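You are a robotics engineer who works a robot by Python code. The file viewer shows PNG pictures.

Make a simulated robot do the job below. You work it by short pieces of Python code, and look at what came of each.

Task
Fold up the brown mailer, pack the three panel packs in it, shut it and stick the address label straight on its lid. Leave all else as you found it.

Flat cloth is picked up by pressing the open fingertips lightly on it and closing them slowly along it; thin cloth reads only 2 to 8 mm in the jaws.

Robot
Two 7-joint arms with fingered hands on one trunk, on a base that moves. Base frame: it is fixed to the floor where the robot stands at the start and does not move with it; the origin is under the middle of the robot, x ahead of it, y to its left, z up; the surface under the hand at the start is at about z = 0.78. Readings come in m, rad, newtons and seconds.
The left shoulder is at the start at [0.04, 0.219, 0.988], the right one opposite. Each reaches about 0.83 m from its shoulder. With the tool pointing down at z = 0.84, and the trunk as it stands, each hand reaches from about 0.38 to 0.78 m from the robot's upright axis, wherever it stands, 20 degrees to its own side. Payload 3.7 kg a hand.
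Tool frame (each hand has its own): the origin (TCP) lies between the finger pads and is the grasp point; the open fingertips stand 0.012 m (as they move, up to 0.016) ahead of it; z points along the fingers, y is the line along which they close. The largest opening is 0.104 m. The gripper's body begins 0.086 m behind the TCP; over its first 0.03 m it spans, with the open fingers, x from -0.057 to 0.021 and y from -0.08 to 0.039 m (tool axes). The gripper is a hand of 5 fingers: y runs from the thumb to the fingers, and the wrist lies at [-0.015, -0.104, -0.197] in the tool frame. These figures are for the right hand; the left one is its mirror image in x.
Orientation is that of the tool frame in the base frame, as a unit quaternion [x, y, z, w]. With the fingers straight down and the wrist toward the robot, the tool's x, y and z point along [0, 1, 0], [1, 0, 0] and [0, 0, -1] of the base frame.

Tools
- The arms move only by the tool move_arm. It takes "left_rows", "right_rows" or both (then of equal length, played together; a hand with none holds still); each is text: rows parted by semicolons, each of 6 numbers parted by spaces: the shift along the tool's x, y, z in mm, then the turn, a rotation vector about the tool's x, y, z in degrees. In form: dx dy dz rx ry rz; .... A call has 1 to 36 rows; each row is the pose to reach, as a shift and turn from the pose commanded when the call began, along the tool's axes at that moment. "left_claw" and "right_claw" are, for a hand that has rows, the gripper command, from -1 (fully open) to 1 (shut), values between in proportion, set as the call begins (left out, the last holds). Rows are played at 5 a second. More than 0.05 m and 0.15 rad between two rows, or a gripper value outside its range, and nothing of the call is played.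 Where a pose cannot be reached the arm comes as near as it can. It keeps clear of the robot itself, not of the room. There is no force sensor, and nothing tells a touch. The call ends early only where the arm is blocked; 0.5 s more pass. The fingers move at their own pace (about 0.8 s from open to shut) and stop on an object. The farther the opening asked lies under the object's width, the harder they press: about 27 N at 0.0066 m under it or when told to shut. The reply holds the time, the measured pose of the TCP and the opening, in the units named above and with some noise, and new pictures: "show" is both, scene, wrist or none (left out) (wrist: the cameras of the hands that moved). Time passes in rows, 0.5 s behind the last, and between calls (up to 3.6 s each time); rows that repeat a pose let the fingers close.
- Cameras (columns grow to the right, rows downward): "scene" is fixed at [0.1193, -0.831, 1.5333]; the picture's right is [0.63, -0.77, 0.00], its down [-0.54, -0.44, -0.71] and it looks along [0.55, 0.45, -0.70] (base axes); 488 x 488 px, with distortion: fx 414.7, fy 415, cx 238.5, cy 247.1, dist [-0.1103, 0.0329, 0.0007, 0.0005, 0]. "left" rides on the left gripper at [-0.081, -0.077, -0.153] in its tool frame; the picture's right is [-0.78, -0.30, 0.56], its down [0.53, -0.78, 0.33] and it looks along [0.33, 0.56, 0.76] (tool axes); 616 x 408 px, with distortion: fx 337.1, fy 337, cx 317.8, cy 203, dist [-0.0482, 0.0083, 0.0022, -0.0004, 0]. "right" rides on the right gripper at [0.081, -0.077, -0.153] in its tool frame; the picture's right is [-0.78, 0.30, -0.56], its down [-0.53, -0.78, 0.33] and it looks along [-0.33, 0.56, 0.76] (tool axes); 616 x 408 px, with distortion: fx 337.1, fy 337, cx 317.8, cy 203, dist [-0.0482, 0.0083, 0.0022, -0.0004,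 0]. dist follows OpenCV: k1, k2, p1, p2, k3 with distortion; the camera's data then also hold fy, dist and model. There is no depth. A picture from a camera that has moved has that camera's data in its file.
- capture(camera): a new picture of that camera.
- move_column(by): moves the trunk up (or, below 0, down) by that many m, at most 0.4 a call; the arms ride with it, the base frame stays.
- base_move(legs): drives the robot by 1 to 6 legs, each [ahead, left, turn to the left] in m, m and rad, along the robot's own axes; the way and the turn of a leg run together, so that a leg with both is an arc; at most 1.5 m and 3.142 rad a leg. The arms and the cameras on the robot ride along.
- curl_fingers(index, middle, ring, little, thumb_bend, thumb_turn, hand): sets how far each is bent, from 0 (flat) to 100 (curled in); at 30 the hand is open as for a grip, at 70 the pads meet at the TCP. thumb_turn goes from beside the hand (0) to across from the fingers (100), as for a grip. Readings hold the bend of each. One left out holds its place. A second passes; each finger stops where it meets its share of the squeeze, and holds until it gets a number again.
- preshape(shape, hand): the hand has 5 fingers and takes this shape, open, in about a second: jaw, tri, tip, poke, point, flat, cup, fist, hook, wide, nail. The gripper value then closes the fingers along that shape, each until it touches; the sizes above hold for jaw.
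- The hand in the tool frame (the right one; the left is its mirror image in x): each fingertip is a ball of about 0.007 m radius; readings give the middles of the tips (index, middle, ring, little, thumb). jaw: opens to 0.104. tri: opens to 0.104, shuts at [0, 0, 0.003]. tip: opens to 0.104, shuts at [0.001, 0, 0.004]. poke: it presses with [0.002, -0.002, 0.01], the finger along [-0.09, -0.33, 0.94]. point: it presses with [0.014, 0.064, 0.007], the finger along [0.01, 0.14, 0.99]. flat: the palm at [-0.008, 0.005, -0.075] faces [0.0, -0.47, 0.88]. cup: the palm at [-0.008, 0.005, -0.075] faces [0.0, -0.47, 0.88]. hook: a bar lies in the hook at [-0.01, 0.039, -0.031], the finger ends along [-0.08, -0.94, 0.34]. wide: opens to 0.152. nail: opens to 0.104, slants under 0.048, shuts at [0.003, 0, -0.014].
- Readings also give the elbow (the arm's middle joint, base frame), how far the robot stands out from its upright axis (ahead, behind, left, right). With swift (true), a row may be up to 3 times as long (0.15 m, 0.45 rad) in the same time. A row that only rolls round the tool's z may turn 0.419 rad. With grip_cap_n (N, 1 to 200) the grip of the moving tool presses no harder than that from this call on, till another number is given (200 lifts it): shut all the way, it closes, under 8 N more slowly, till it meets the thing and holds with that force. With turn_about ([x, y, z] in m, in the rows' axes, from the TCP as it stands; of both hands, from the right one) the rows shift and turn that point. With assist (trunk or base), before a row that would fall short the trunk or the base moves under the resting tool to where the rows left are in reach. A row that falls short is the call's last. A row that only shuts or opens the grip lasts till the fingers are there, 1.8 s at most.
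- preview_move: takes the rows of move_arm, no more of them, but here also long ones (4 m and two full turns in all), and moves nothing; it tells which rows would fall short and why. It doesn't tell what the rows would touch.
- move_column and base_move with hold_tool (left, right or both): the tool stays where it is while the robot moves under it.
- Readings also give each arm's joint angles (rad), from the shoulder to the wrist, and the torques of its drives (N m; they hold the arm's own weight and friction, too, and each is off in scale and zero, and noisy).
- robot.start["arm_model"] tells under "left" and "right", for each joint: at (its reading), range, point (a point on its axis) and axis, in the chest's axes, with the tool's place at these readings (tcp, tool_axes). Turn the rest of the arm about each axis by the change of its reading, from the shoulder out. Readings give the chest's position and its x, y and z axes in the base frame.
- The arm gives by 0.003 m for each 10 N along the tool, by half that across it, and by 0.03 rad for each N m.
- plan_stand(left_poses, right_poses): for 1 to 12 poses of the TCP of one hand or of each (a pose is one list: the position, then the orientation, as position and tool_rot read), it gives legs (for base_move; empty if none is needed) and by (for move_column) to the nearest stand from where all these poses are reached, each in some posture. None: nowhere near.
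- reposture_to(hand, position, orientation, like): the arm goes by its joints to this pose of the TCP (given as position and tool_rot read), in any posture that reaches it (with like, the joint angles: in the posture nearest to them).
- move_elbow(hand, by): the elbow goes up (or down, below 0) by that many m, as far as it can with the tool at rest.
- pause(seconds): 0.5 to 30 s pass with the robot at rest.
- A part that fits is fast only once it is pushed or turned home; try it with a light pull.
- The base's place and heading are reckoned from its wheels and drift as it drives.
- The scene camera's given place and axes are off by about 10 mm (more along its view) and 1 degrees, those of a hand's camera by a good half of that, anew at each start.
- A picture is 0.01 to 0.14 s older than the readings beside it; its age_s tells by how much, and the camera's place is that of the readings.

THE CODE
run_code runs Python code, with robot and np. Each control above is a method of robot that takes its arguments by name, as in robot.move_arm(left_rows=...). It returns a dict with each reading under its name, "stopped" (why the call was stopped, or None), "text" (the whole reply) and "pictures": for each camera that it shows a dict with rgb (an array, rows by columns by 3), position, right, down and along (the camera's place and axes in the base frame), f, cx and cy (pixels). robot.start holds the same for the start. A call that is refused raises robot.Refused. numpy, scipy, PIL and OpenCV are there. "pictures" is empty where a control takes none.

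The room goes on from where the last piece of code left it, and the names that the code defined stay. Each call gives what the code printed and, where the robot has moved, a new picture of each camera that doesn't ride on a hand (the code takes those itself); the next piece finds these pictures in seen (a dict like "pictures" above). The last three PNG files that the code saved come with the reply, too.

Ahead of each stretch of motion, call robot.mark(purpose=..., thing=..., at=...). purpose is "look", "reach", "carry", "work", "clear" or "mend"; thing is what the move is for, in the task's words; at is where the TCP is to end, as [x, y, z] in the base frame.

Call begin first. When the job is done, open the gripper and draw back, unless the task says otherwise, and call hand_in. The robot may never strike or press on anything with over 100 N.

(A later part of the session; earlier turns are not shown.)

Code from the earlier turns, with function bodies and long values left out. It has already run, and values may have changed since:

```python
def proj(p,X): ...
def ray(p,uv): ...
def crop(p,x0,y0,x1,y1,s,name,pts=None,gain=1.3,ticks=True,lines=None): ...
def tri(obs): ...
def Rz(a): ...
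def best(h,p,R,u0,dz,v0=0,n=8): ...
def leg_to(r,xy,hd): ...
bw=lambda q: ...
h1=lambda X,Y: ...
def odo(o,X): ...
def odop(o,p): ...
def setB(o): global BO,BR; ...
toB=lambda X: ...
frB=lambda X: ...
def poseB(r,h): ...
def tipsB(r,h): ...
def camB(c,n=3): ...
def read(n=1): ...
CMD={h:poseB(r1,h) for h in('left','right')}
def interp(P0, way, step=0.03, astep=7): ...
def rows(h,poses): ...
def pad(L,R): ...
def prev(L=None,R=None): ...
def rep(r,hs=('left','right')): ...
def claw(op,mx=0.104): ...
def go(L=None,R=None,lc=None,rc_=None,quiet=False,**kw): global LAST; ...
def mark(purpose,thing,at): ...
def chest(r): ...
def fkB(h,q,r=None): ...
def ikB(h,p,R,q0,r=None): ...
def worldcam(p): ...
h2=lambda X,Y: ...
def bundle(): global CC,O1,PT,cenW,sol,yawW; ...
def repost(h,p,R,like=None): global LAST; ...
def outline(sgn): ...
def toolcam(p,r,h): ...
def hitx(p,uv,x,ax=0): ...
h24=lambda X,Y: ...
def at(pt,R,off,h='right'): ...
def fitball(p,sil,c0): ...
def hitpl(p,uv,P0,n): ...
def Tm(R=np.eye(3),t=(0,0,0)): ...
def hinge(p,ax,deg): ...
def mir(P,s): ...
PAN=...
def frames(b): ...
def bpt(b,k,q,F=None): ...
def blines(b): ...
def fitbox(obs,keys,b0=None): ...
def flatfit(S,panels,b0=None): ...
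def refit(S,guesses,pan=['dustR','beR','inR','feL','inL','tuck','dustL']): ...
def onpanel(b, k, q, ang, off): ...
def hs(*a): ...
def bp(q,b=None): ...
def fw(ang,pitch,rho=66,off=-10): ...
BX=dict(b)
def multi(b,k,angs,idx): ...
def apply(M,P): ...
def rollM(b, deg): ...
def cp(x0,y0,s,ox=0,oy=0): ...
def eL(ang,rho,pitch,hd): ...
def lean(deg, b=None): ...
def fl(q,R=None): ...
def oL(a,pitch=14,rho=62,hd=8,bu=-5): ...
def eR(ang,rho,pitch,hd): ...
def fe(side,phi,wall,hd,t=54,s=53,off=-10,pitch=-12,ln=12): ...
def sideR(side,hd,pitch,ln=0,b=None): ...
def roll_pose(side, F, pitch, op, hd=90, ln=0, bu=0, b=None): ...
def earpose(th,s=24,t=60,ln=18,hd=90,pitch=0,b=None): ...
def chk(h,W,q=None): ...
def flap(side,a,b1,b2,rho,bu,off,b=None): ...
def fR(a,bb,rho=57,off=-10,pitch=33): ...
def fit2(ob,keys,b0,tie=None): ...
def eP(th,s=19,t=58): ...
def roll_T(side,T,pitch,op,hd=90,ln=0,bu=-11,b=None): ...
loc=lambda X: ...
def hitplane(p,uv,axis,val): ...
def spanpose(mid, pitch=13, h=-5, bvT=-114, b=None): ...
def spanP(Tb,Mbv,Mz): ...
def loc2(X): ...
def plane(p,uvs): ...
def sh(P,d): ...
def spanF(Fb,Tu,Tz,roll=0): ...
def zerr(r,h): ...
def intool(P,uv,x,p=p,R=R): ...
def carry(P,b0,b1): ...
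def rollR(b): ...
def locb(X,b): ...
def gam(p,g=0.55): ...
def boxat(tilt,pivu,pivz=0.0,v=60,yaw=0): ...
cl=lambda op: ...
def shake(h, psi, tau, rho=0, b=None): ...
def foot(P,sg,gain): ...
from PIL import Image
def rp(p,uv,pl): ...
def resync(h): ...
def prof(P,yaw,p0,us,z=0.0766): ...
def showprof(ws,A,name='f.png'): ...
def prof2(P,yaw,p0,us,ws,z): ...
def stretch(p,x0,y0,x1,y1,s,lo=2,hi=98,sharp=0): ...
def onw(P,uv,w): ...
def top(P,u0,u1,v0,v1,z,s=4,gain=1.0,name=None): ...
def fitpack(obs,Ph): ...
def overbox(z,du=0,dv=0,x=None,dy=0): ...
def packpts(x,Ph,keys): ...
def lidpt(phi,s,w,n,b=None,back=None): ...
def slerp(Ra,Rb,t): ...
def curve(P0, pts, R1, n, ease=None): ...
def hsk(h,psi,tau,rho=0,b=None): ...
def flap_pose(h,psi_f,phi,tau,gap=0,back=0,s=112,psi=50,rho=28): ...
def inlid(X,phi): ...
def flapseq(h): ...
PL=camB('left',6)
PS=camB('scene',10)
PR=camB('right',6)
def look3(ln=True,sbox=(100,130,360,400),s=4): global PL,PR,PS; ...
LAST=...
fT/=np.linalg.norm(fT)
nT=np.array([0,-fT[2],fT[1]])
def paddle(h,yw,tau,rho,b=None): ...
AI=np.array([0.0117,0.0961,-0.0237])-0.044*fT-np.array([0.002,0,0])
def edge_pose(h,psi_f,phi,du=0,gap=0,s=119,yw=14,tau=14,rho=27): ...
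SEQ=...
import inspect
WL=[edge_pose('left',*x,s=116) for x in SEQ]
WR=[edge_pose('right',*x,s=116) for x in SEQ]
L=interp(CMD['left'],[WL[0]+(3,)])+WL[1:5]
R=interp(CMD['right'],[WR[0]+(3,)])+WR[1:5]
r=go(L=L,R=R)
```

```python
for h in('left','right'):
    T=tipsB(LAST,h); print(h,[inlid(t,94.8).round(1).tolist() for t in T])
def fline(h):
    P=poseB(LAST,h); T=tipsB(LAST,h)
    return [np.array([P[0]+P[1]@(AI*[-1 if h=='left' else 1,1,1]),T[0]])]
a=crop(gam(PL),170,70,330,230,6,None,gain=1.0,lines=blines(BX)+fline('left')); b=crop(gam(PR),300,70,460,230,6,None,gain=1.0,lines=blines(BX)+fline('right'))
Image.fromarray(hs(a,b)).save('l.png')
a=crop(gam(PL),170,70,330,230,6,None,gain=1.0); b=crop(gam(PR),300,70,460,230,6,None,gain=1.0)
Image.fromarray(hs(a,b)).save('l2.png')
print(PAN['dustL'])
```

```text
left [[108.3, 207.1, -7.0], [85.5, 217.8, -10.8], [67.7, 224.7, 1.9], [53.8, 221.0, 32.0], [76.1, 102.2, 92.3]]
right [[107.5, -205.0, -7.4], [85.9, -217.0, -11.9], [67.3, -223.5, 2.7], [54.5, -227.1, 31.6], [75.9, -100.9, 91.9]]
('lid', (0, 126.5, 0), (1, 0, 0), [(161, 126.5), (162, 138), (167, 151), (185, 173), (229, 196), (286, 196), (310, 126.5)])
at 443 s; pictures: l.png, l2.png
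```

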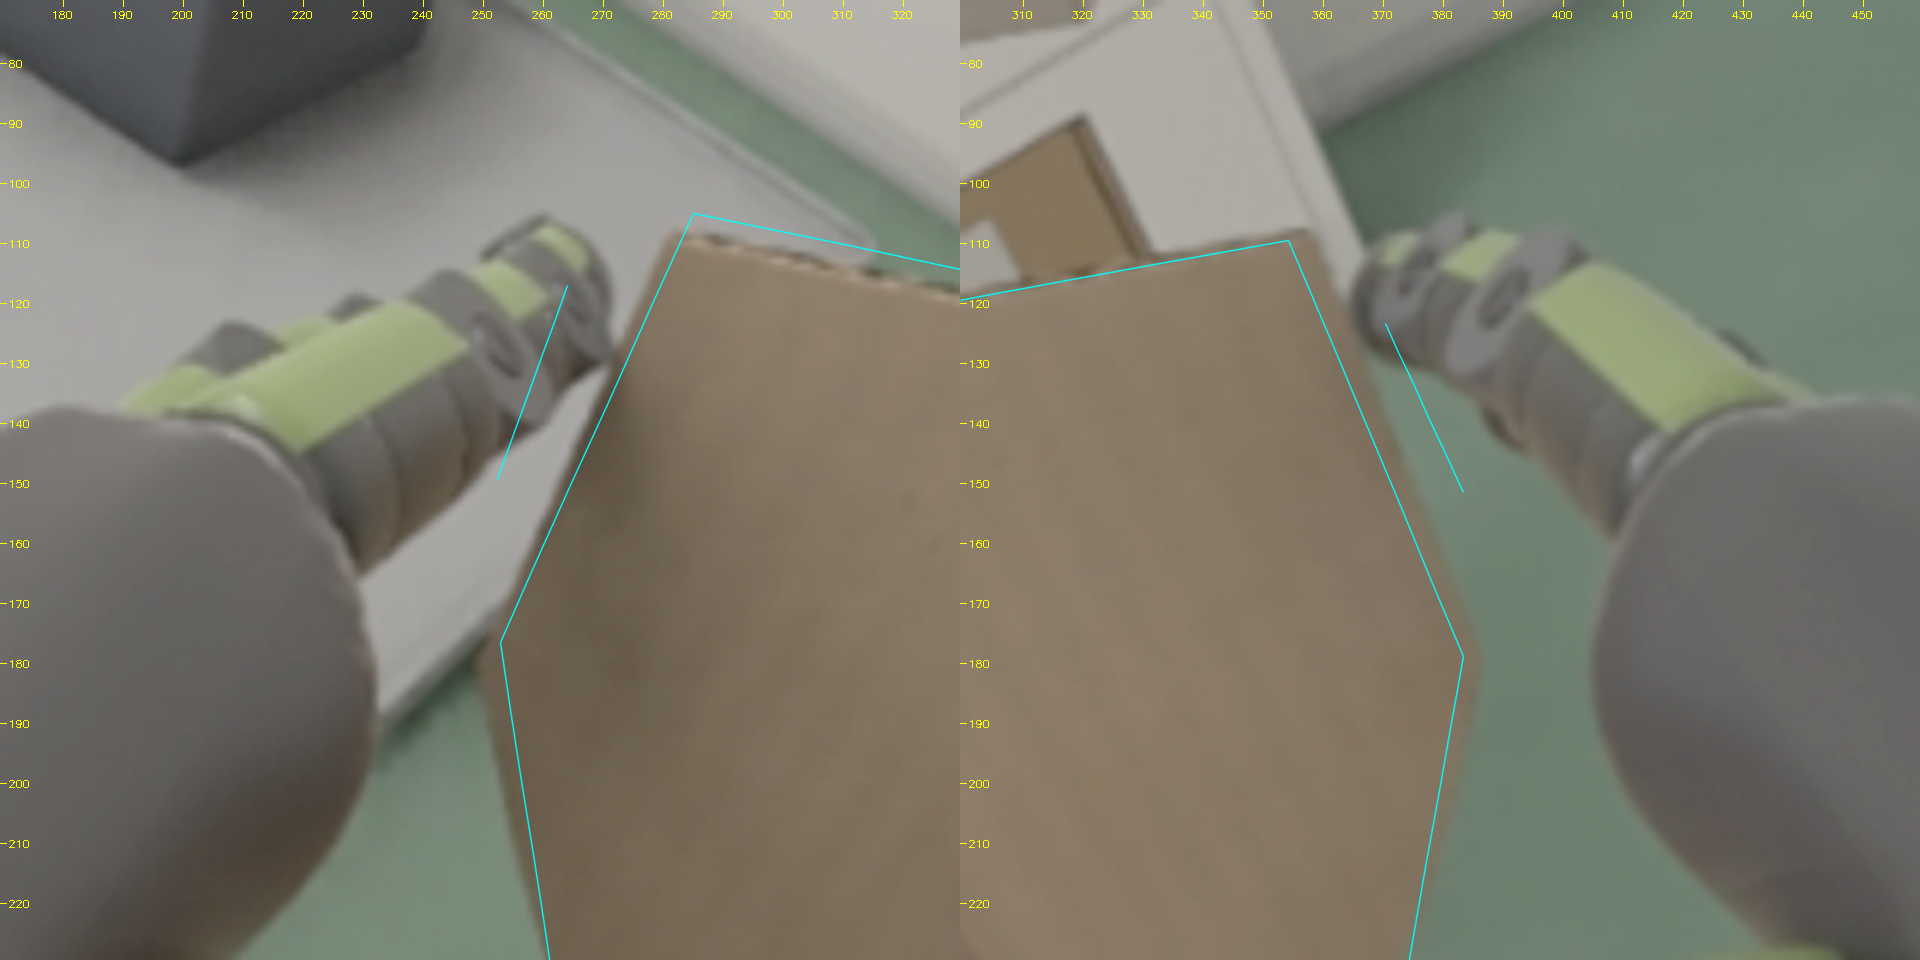

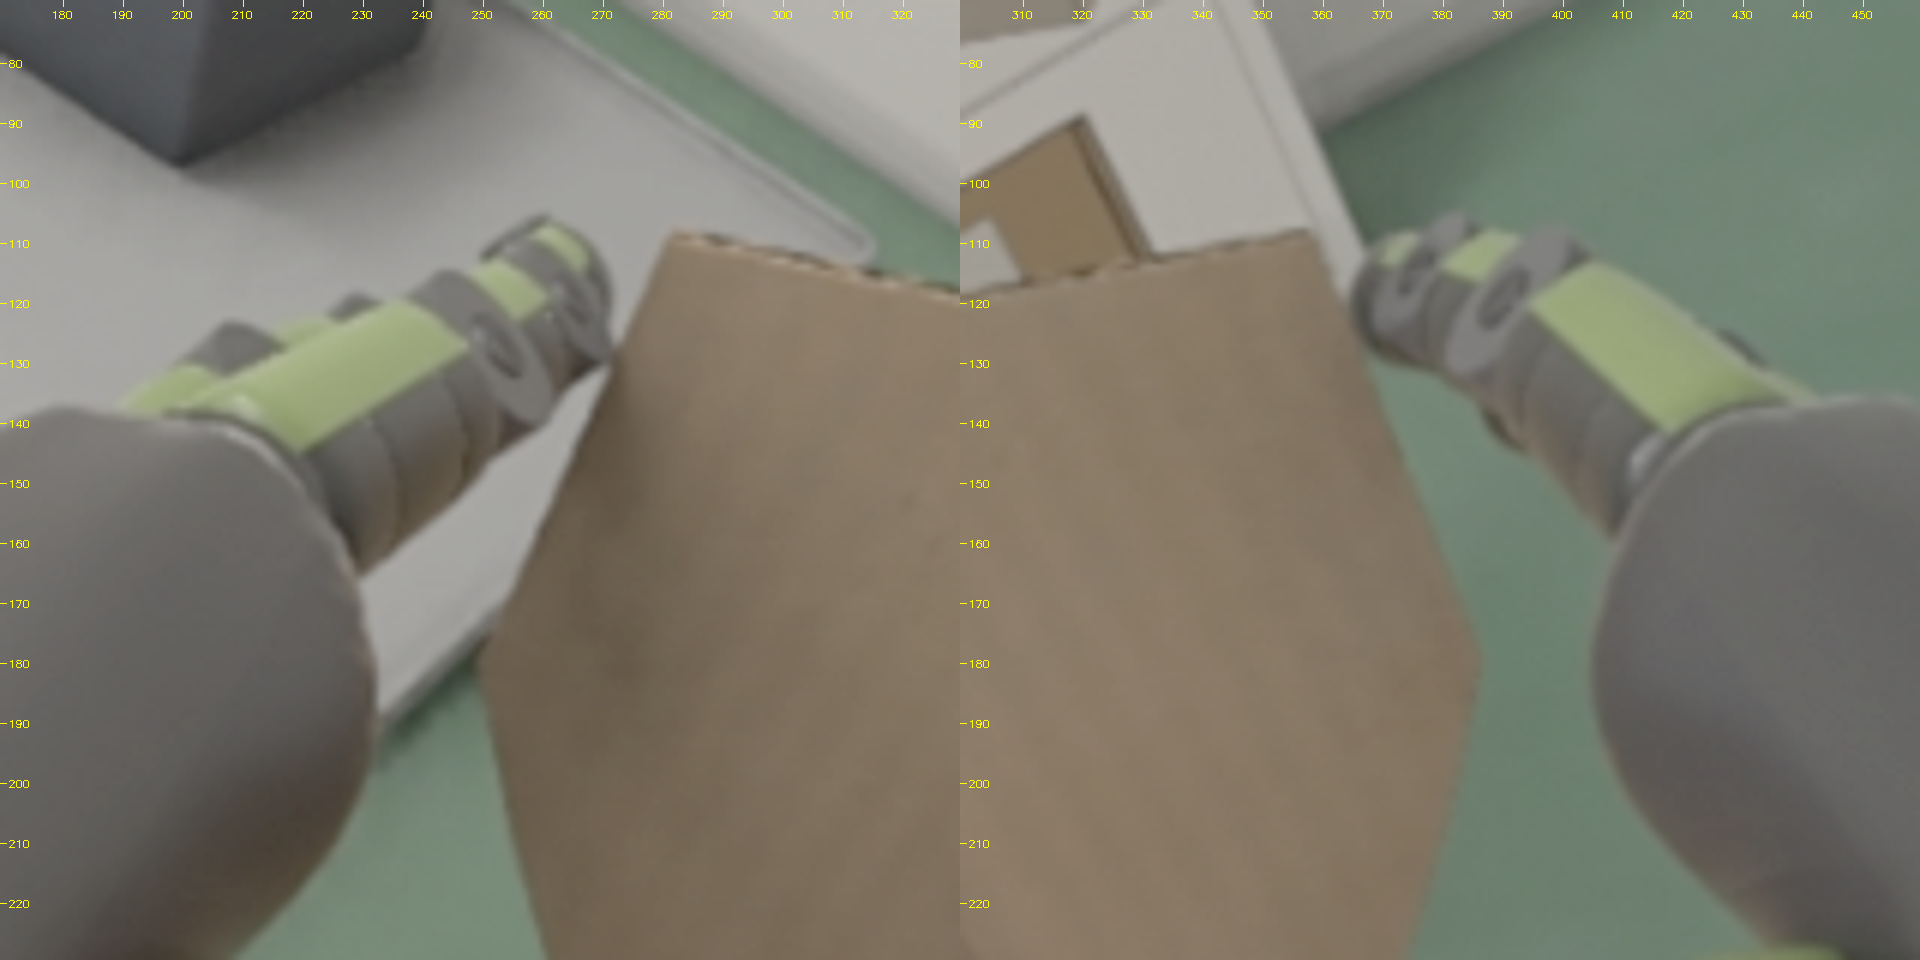

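```python
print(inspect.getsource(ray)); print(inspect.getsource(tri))
def tool_hit(h,pic,uv,x):
    p,R=poseB(LAST,h); o,d=ray(pic,uv); o=R.T@(o-p); d=R.T@np.ravel(d)
    t=(x-o[0])/d[0]; return (o+t*d)*1000
for nm,uv in [('PIP',(252,128)),('DIP',(265,120))]:
    print('L',nm,[tool_hit('left',PL,uv,x).round(1) for x in(-0.017,-0.02)])
for nm,uv in [('PIP',(390.5,119)),('DIP',(374.5,117))]:
    print('R',nm,[tool_hit('right',PR,uv,x).round(1) for x in(0.017,0.02)])
for uv in [(229,166),(240,157),(250,148),(260,140),(270,131)]: print('Lsil',[tool_hit('left',PL,uv,x).round(1) for x in(-0.006,-0.010,-0.014)])
for uv in [(409,160),(400,151),(390,141),(380,132),(369,129)]: print('Rsil',[tool_hit('right',PR,uv,x).round(1) for x in(0.006,0.010,0.014)])
print(LAST['left_fingertips'],LAST['right_fingertips'])
a=crop(gam(PS),110,190,180,260,14,None,gain=1.3); b=crop(gam(PS),260,290,330,360,14,None,gain=1.3)
Image.fromarray(hs(a,b)).save('s.png')
```

```text
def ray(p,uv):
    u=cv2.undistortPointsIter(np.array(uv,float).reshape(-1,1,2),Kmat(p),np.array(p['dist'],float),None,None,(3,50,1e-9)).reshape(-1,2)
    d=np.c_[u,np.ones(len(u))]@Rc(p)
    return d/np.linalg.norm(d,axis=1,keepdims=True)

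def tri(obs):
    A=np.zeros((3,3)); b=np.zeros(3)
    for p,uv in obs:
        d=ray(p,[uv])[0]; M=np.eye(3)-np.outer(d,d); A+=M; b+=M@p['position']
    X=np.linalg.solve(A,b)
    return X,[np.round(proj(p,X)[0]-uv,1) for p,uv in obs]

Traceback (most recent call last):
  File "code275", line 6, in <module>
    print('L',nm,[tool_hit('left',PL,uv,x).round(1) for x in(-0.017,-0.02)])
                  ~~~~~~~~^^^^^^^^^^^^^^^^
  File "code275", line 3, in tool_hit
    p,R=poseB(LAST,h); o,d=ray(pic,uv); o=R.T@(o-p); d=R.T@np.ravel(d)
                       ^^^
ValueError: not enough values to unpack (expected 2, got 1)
at 443 s; pictures: none, as the robot has not moved
```

```python
def tool_hit(h,pic,uv,x):
    p,R=poseB(LAST,h); o=np.array(pic['position']); d=ray(pic,[uv])[0]; o=R.T@(o-p); d=R.T@d
    t=(x-o[0])/d[0]; return (o+t*d)*1000
for nm,uv in [('PIP',(252,128)),('DIP',(265,120))]:
    print('L',nm,[tool_hit('left',PL,uv,x).round(1) for x in(-0.017,-0.02)])
for nm,uv in [('PIP',(390.5,119)),('DIP',(374.5,117))]:
    print('R',nm,[tool_hit('right',PR,uv,x).round(1) for x in(0.017,0.02)])
for uv in [(229,166),(240,157),(250,148),(260,140),(270,131)]: print('Lsil',[tool_hit('left',PL,uv,x).round(1) for x in(-0.006,-0.010,-0.014)])
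for uv in [(409,160),(400,151),(390,141),(380,132),(369,129)]: print('Rsil',[tool_hit('right',PR,uv,x).round(1) for x in(0.006,0.010,0.014)])
print(LAST['left_fingertips'],LAST['right_fingertips'])
a=crop(gam(PS),110,190,180,260,14,None,gain=1.3); b=crop(gam(PS),260,290,330,360,14,None,gain=1.3)
Image.fromarray(hs(a,b)).save('s.png')
```

```text
L PIP [array([-17. ,  62.7, -50.8]), array([-20. ,  56.3, -55.7])]
L DIP [array([-17. ,  81.9, -34.7]), array([-20. ,  74.6, -40.4])]
R PIP [array([ 17. ,  70.9, -53.8]), array([ 20. ,  64.1, -58.4])]
R DIP [array([ 17. ,  87.4, -36. ]), array([ 20. ,  79.9, -41.4])]
Lsil [array([ -6. ,  38.6, -61.1]), array([-10. ,  32.6, -66.1]), array([-14. ,  26.7, -71.1])]
Lsil [array([ -6. ,  50.4, -51.3]), array([-10. ,  43.8, -56.9]), array([-14. ,  37.2, -62.4])]
Lsil [array([ -6. ,  63.9, -40.5]), array([-10. ,  56.6, -46.6]), array([-14. ,  49.2, -52.8])]
Lsil [array([ -6. ,  79.1, -27.8]), array([-10. ,  70.9, -34.6]), array([-14. ,  62.8, -41.5])]
Lsil [array([ -6. ,  98.9, -11.9]), array([-10. ,  89.7, -19.6]), array([-14. ,  80.5, -27.3])]
Rsil [array([  6. ,  42.7, -62.6]), array([ 10. ,  36.4, -67.5]), array([ 14. ,  30.2, -72.3])]
Rsil [array([  6. ,  54.7, -54. ]), array([ 10. ,  47.8, -59.3]), array([ 14. ,  40.9, -64.6])]
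Rsil [array([  6. ,  70.5, -42.6]), array([ 10. ,  62.8, -48.5]), array([ 14. ,  55.1, -54.4])]
Rsil [array([  6. ,  88.6, -29.1]), array([ 10. ,  80. , -35.7]), array([ 14. ,  71.3, -42.3])]
Rsil [array([  6. , 103.2, -13.9]), array([ 10. ,  93.8, -21.2]), array([ 14. ,  84.4, -28.6])]
[[-0.012, 0.0968, -0.0254], [0.0115, 0.1052, -0.02], [0.0331, 0.0986, -0.0239], [0.0514, 0.0721, -0.0327], [0.0004, -0.048, 0.0023]] [[0.0117, 0.0961, -0.0237], [-0.0111, 0.1058, -0.0193], [-0.0337, 0.0974, -0.0238], [-0.0535, 0.0765, -0.0374], [-0.0002, -0.0483, 0.0026]]
at 443 s; pictures: s.png
```

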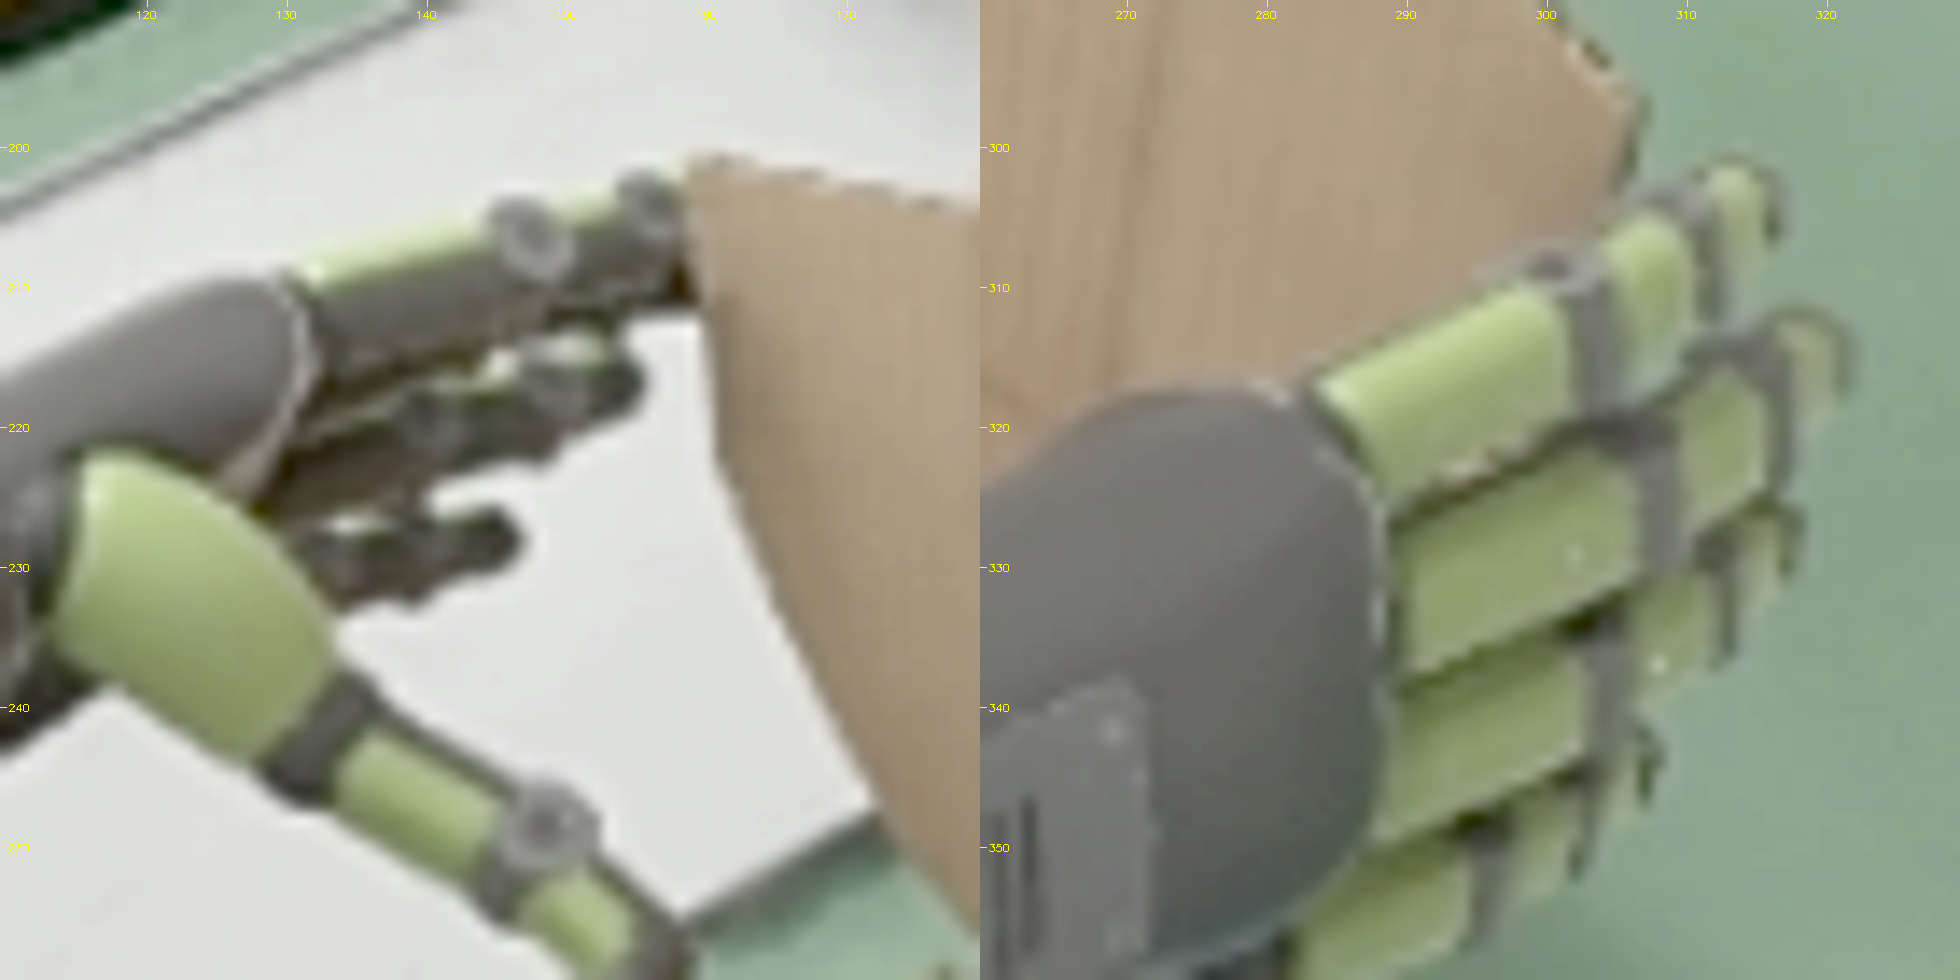

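```python
JT={'MCP':(0.009,0.031,-0.081),'PP':(0.010,0.052,-0.063),'PIP':(0.0105,0.063,-0.054),'DIP':(0.011,0.083,-0.036),'TIP':(0.0118,0.0965,-0.0245)}
def tp(h,off,P=None):
    P=P or poseB(LAST,h); return P[0]+P[1]@(np.array(off)*[-1 if h=='left' else 1,1,1])
for h,pic in(('left',PL),('right',PR)):
    for k,o in JT.items(): print(h,k,inlid(tp(h,o),94.8).round(1),proj(pic,tp(h,o))[0].round(0),proj(PS,tp(h,o))[0].round(0))
# flap corners by triangulation
print(tri([(PL,(281.5,108)),(PS,(158.6,200.6))])); print(tri([(PR,(358,107.5)),(PS,(306.5,296.5))]))
for X in (tri([(PL,(281.5,108)),(PS,(158.6,200.6))])[0],tri([(PR,(358,107.5)),(PS,(306.5,296.5))])[0]): print(inlid(X,94.8).round(1))
```

```text
left MCP [127.  204.4  77.1] [200. 155.] [127. 213.]
left PP [121.  205.1  50.1] [228. 139.] [138. 211.]
left PIP [118.  205.7  36.2] [238. 132.] [143. 209.]
left DIP [111.4 206.   10.1] [256. 124.] [153. 207.]
left TIP [107.7 206.4  -7.2] [265. 118.] [159. 205.]
right MCP [ 126.9 -203.6   77.2] [433. 157.] [283. 323.]
right PP [ 121.  -204.3   50.1] [407. 142.] [293. 317.]
right PIP [ 118.1 -205.    36.2] [397. 135.] [298. 314.]
right DIP [ 111.6 -205.3   10.1] [380. 128.] [307. 308.]
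right TIP [ 108.  -205.7   -7.3] [371. 122.] [313. 304.]
(array([0.099, 0.274, 0.2  ]), [array([ 0.2, -2.4]), array([0. , 0.6])])
(array([ 0.126, -0.121,  0.205]), [array([-1.4, -0.7]), array([0. , 0.5])])
[124.8 198.5  -0.5]
[ 129.3 -197.8    5.5]
at 443 s; pictures: none, as the robot has not moved
```

```python
AI2=np.array([0.0102,0.057,-0.059])
def edge2(h,psi_f,phi,du=0,gap=0,s=111,yw=14,tau=14,rho=27,dw=0):
    sg=-1 if h=='right' else 1; a=np.radians(psi_f)
    E=lidpt(phi,s,sg*(126.5+71.3*np.cos(a)+7.3+1.5*np.sin(a)+gap)+dw,71.3*np.sin(a))+Rz(np.radians(BX['yaw']))@np.array([du,0,0])/1000
    return at(E,paddle(h,yw,tau,rho),AI2,h)
S1=[(2,94.8,0,3),(2,94.8,0,-1.5),(5,91.5,-2,-3.5),(14,89,-4,-4),(26,89,-2,-3),(40,90,8,-2)]
def mk(h,S,**k): return [edge2(h,*x,dw=0.3,**k) for x in S]
L=mk('left',S1); R=mk('right',S1)
L=[sh(CMD['left'],[8,4,-2])]+L; R=[sh(CMD['right'],[8,-2.5,-2])]+R
for h,W in(('left',L),('right',R)):
    for P in W: print(h,(P[0]*1000).round(0),inlid(tp(h,AI2,P),94.8).round(1),inlid(tp(h,JT['TIP'],P),94.8).round(1))
prev(L,R)
```

```text
left [ 52. 209. 160.] [119.6 208.6  36.2] [107.6 209.4 -14.9]
left [ 85. 211. 149.] [111.  208.4   2.5] [ 99.  209.2 -48.6]
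left [ 85. 207. 149.] [111.  203.9   2.5] [ 99.  204.7 -48.6]
left [ 73. 203. 149.] [110.3 201.8  14.6] [ 98.3 202.6 -36.5]
left [ 55. 200. 149.] [108.4 199.6  32.4] [ 96.4 200.5 -18.7]
left [ 44. 195. 148.] [107.1 195.8  44.3] [ 95.2 196.7  -6.8]
left [ 42. 187. 149.] [107.4 187.7  47. ] [ 95.5 188.5  -4.1]
right [ 74. -63. 160.] [ 119.6 -207.1   36.2] [ 107.6 -207.9  -14.9]
right [107. -61. 149.] [ 111.  -207.8    2.5] [  99.  -208.6  -48.6]
right [107. -56. 149.] [ 111.  -203.3    2.5] [  99.  -204.1  -48.6]
right [ 94. -55. 149.] [ 110.3 -201.2   14.6] [  98.3 -202.   -36.5]
right [ 76. -55. 149.] [ 108.4 -199.    32.4] [  96.4 -199.9  -18.7]
right [ 64. -52. 148.] [ 107.1 -195.2   44.3] [  95.2 -196.1   -6.8]
right [ 61. -44. 149.] [ 107.4 -187.1   47. ] [  95.5 -187.9   -4.1]
every row is in reach
left fingertips at the last pose, as now bent (base frame): [[0.573, -0.239, 0.956], [0.576, -0.228, 0.933], [0.561, -0.221, 0.916], [0.53, -0.223, 0.904], [0.465, -0.338, 0.932]]
right fingertips at the last pose, as now bent (base frame): [[0.551, -0.615, 0.955], [0.554, -0.627, 0.933], [0.537, -0.633, 0.916], [0.507, -0.634, 0.906], [0.456, -0.506, 0.932]]
at 443 s; pictures: scene
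```

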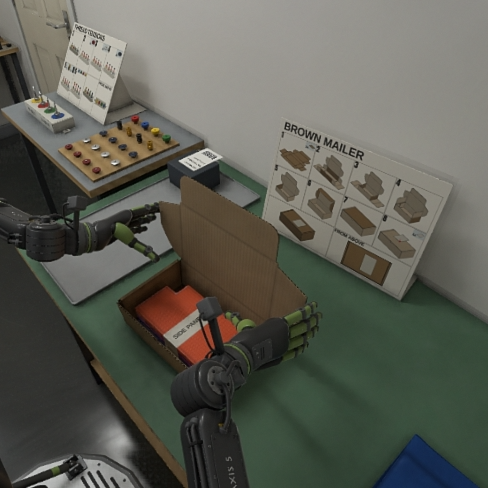

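```python
def mid(P,Q,t=0.5): return (P[0]+(Q[0]-P[0])*t,P[1])
L2=[L[0],mid(L[0],L[1],0.7),L[1],mid(L[1],L[2],0.8),L[2]]+L[3:]; R2=[R[0],mid(R[0],R[1],0.7),R[1],mid(R[1],R[2],0.8),R[2]]+R[3:]
mark('work','dust flaps of the mailer',R[-1][0])
r=go(L=L2,R=R2)
for h in('left','right'): print(r[h+'_bend'], r[h+'_joint torques'])
look3()
```

```text
left p [ 40.8 190.  150.9] err [-1.   3.2  1.9] [-0.4 -0.2  0.5] open 0.1339 q [ 1.1   0.84 -1.26  2.29  0.19 -1.4   2.56] elb [-230.  531.  192.]
   tips [[100.1, 268.6, 175.2], [100.4, 279.7, 149.9], [85.8, 285.1, 133.2], [55.5, 284.2, 121.9], [7.5, 155.4, 149.9]] tq [10.8 -0.3  2.4  3.1 -0.2  0.8 -0.4]
right p [ 60.9 -47.8 151.4] err [ 0.2 -3.8  2.4] [ 0.1 -0.5 -0.5] open 0.1297 q [ 0.91  0.94 -1.    2.18  0.36 -1.03  2.24] elb [-276. -381.  176.]
   tips [[131.9, -110.8, 175.3], [135.3, -126.2, 151.4], [119.8, -133.9, 134.0], [90.3, -139.8, 123.6], [22.4, -18.6, 150.0]] tq [10.6  1.3  4.3  2.8 -0.3  1.  -0.2]
[0.0, 0.0, 0.0, 1.0, 22.0, 100.0] [10.8, -0.29, 2.38, 3.06, -0.21, 0.76, -0.36]
[2.0, 1.0, 0.0, 0.0, 21.0, 100.0] [10.59, 1.33, 4.33, 2.75, -0.32, 1.03, -0.23]
at 446 s; pictures: scene, l.png, s.png
```

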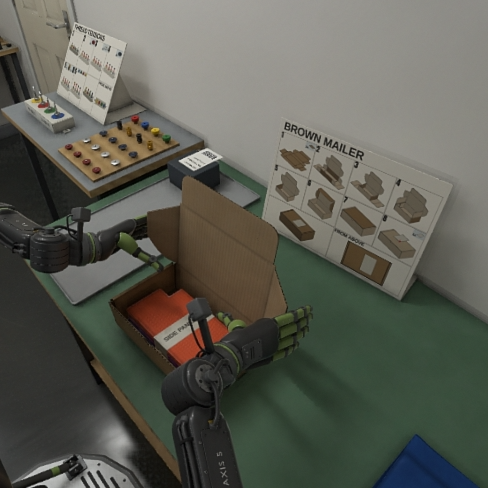

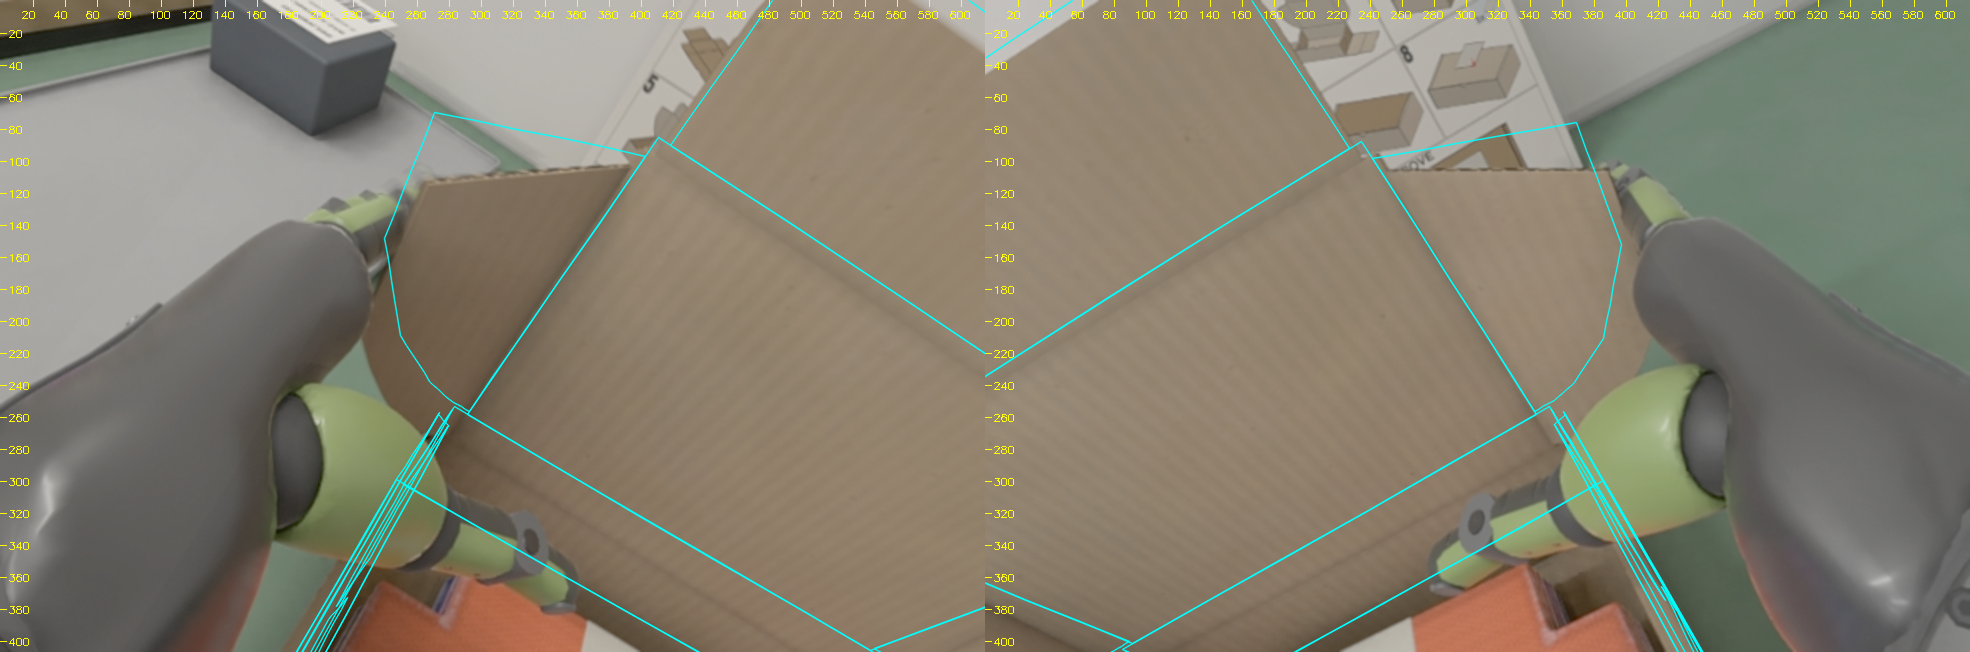

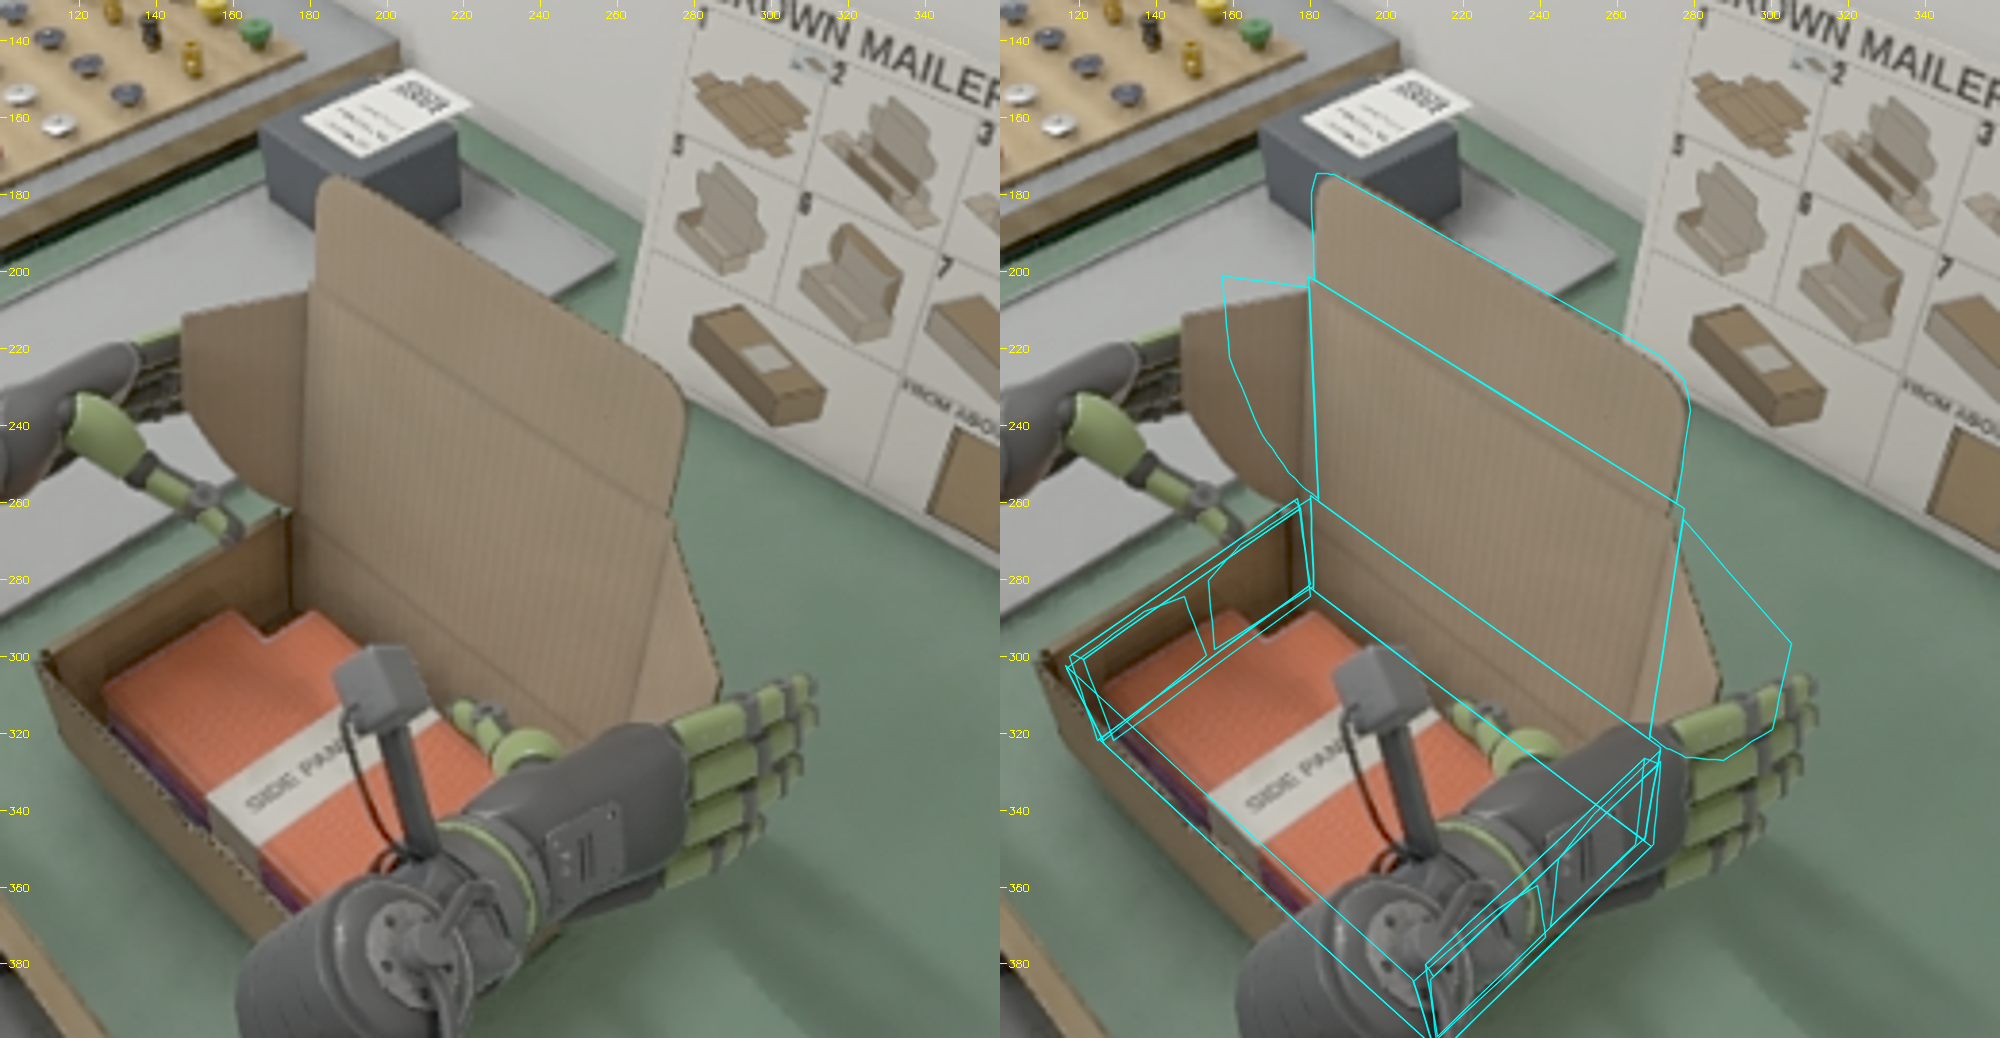

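```python
print({k:v for k,v in PAN.items() if k in('base','front','back','lid','tuck','outL','topL','inL')})
a=crop(gam(PS),100,190,200,340,6.5,None,gain=1.2); b=crop(gam(PS),200,240,330,390,6.5,None,gain=1.2)
Image.fromarray(hs(a,b)).save('s.png')
a=crop(gam(PL),230,70,430,290,4.5,None,gain=1.2); b=crop(gam(PR),220,70,430,290,4.5,None,gain=1.2)
Image.fromarray(hs(a,b)).save('l.png')
```

```text
{'base': (None, None, None, [(-80.5, -139), (-80.5, 139), (80.5, 139), (80.5, -139)]), 'front': ('base', (-80.5, 0, 0), (0, 1, 0), [(-80.5, -134), (-158.5, -134), (-158.5, 134), (-80.5, 134)]), 'back': ('base', (80.5, 0, 0), (0, -1, 0), [(80.5, -134), (158.5, -134), (158.5, 134), (80.5, 134)]), 'lid': ('back', (158.5, 0, 0), (0, -1, 0), [(158.5, -126.5), (317, -126.5), (317, 126.5), (158.5, 126.5)]), 'tuck': ('lid', (317, 0, 0), (0, -1, 0), [(317, -122), (370, -122), (383, -117), (388, -104), (388, 104), (383, 117), (370, 122), (317, 122)]), 'outL': ('base', (0, 139, 0), (1, 0, 0), [(-82, 139), (-82, 215), (82, 215), (82, 139)]), 'topL': ('outL', (0, 215, 0), (1, 0, 0), [(-80, 215), (-78, 222), (78, 222), (80, 215)]), 'inL': ('topL', (0, 222, 0), (1, 0, 0), [(-78, 222), (-75.5, 298), (75.5, 298), (78, 222)])}
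at 446 s; pictures: s.png, l.png
```

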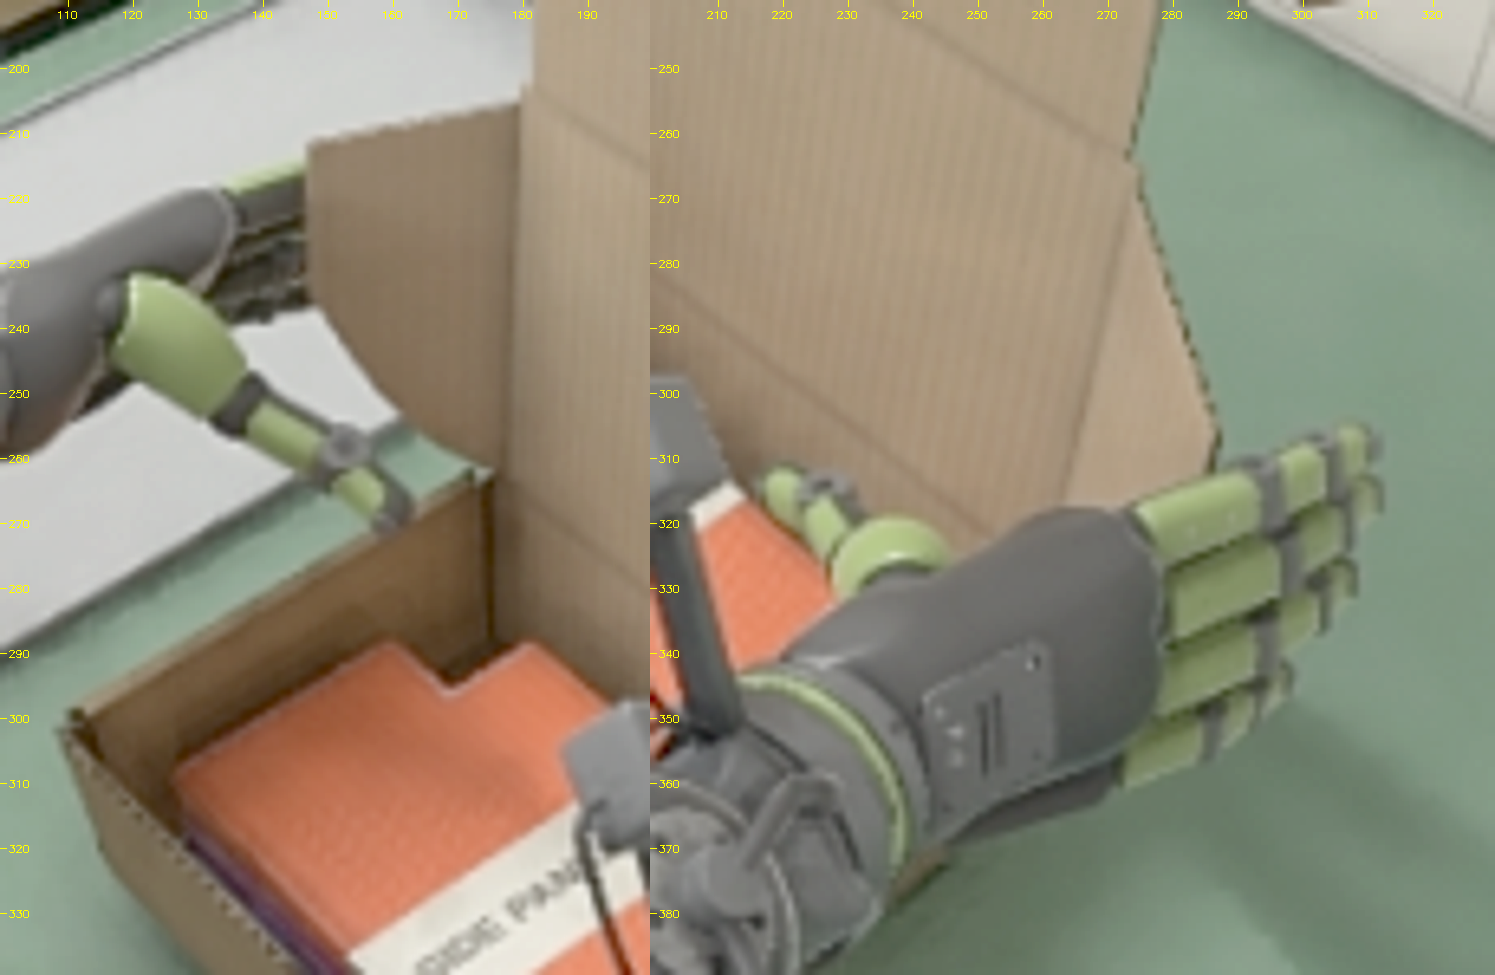

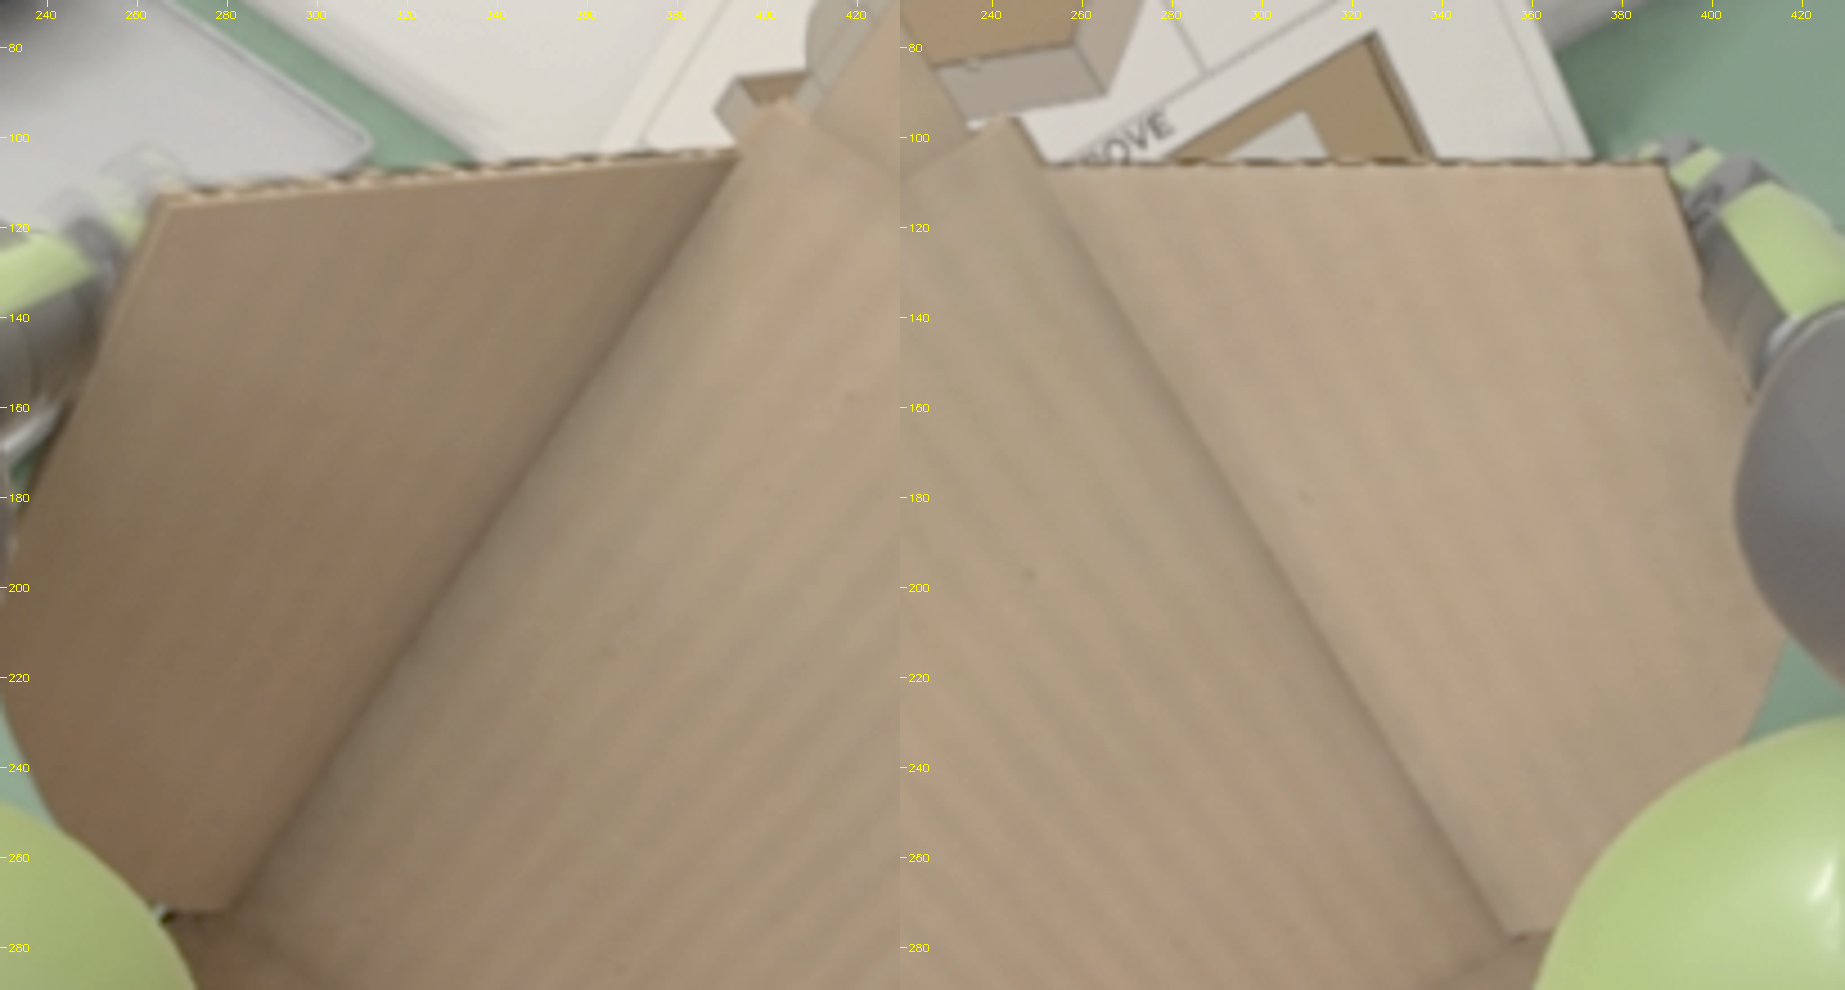

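```python
ob=[(PS,'dustL',(286,196),(147,211.5)),(PS,'dustL',(310,126.5),(180,205)),(PS,'lid',(317,126.5),(180.5,202.5)),(PS,'dustR',(286,-196),(287,306.5)),(PS,'lid',(317,-126.5),(274.5,264)),
(PS,'front',(-158.5,134),(108.5,302)),(PS,'back',(158.5,134),(175,261.5)),
(PL,'dustL',(286,196),(265.5,114)),(PL,'dustL',(310,126.5),(393,103.5)),(PL,'lid',(317,126.5),(404,92)),(PL,'dustL',(161,126.5),(280,271)),
(PR,'dustR',(286,-196),(389,106)),(PR,'dustR',(310,-126.5),(252,105.5)),(PR,'lid',(317,-126.5),(245,95.5)),(PR,'dustR',(161,-126.5),(355,277))]
B1=fit2(ob,['u','v','yaw','z','tilt','lid','dustL','dustR'],BX)
B2=fit2(ob,['u','v','yaw','z','tilt','roll','lid','dustL','dustR'],BX)
print(bpt(B1,'base',[(80.5,0,0),(-80.5,0,0)])*1000)
a=crop(gam(PS),100,130,360,400,3.8,None,gain=1.0,lines=blines(B1)); Image.fromarray(a).save('s.png')
for h in('left','right'):
    F=frames(B1)['lid']; 
    for k in('MCP','PIP','TIP'):
        X=tp(h,JT[k]); print(h,k,(F[:3,:3].T@(X-F[:3,3])*1000-[158.5,0,0]).round(1))
```

```text
{'u': -6.2, 'v': 68.9, 'yaw': 3.2, 'z': 4.0, 'tilt': 4.1, 'lid': -0.2, 'dustL': 43.6, 'dustR': 28.1} res [-1.2, 1.3, -0.3, 1.2, -0.7, 0.7, 0.4, 0.4, 0.3, 1.6, 0.0, -0.0, 0.4, 0.8, 1.4, -0.9, 6.2, 1.0, 3.0, 1.2, 4.4, 0.4, -2.0, 0.1, -3.6, 3.9, -3.8, 2.6, -1.2, 0.1]
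{'u': -6.1, 'v': 68.7, 'yaw': 2.9, 'z': 3.9, 'tilt': 4.0, 'roll': -0.2, 'lid': -0.3, 'dustL': 43.6, 'dustR': 28.2} res [-0.9, 1.4, -0.1, 1.2, -0.5, 0.7, -0.0, 0.2, 0.1, 1.5, 0.2, -0.1, 0.7, 0.9, 1.0, -0.8, 5.4, 1.2, 2.0, 1.4, 4.7, 0.4, -2.5, -0.2, -4.4, 3.8, -4.6, 2.4, -0.9, 0.2]
[[ 73.984  73.358  -1.679]
 [-86.362  64.424   9.742]]
left MCP [111.6 188.7  79. ]
left PIP [106.2 191.3  37.5]
left TIP [ 99.8 193.2  -6.6]
right MCP [ 114.2 -191.2   69. ]
right PIP [ 109.1 -191.8   27.4]
right TIP [ 102.9 -191.6  -16.8]
at 446 s; pictures: s.png
```

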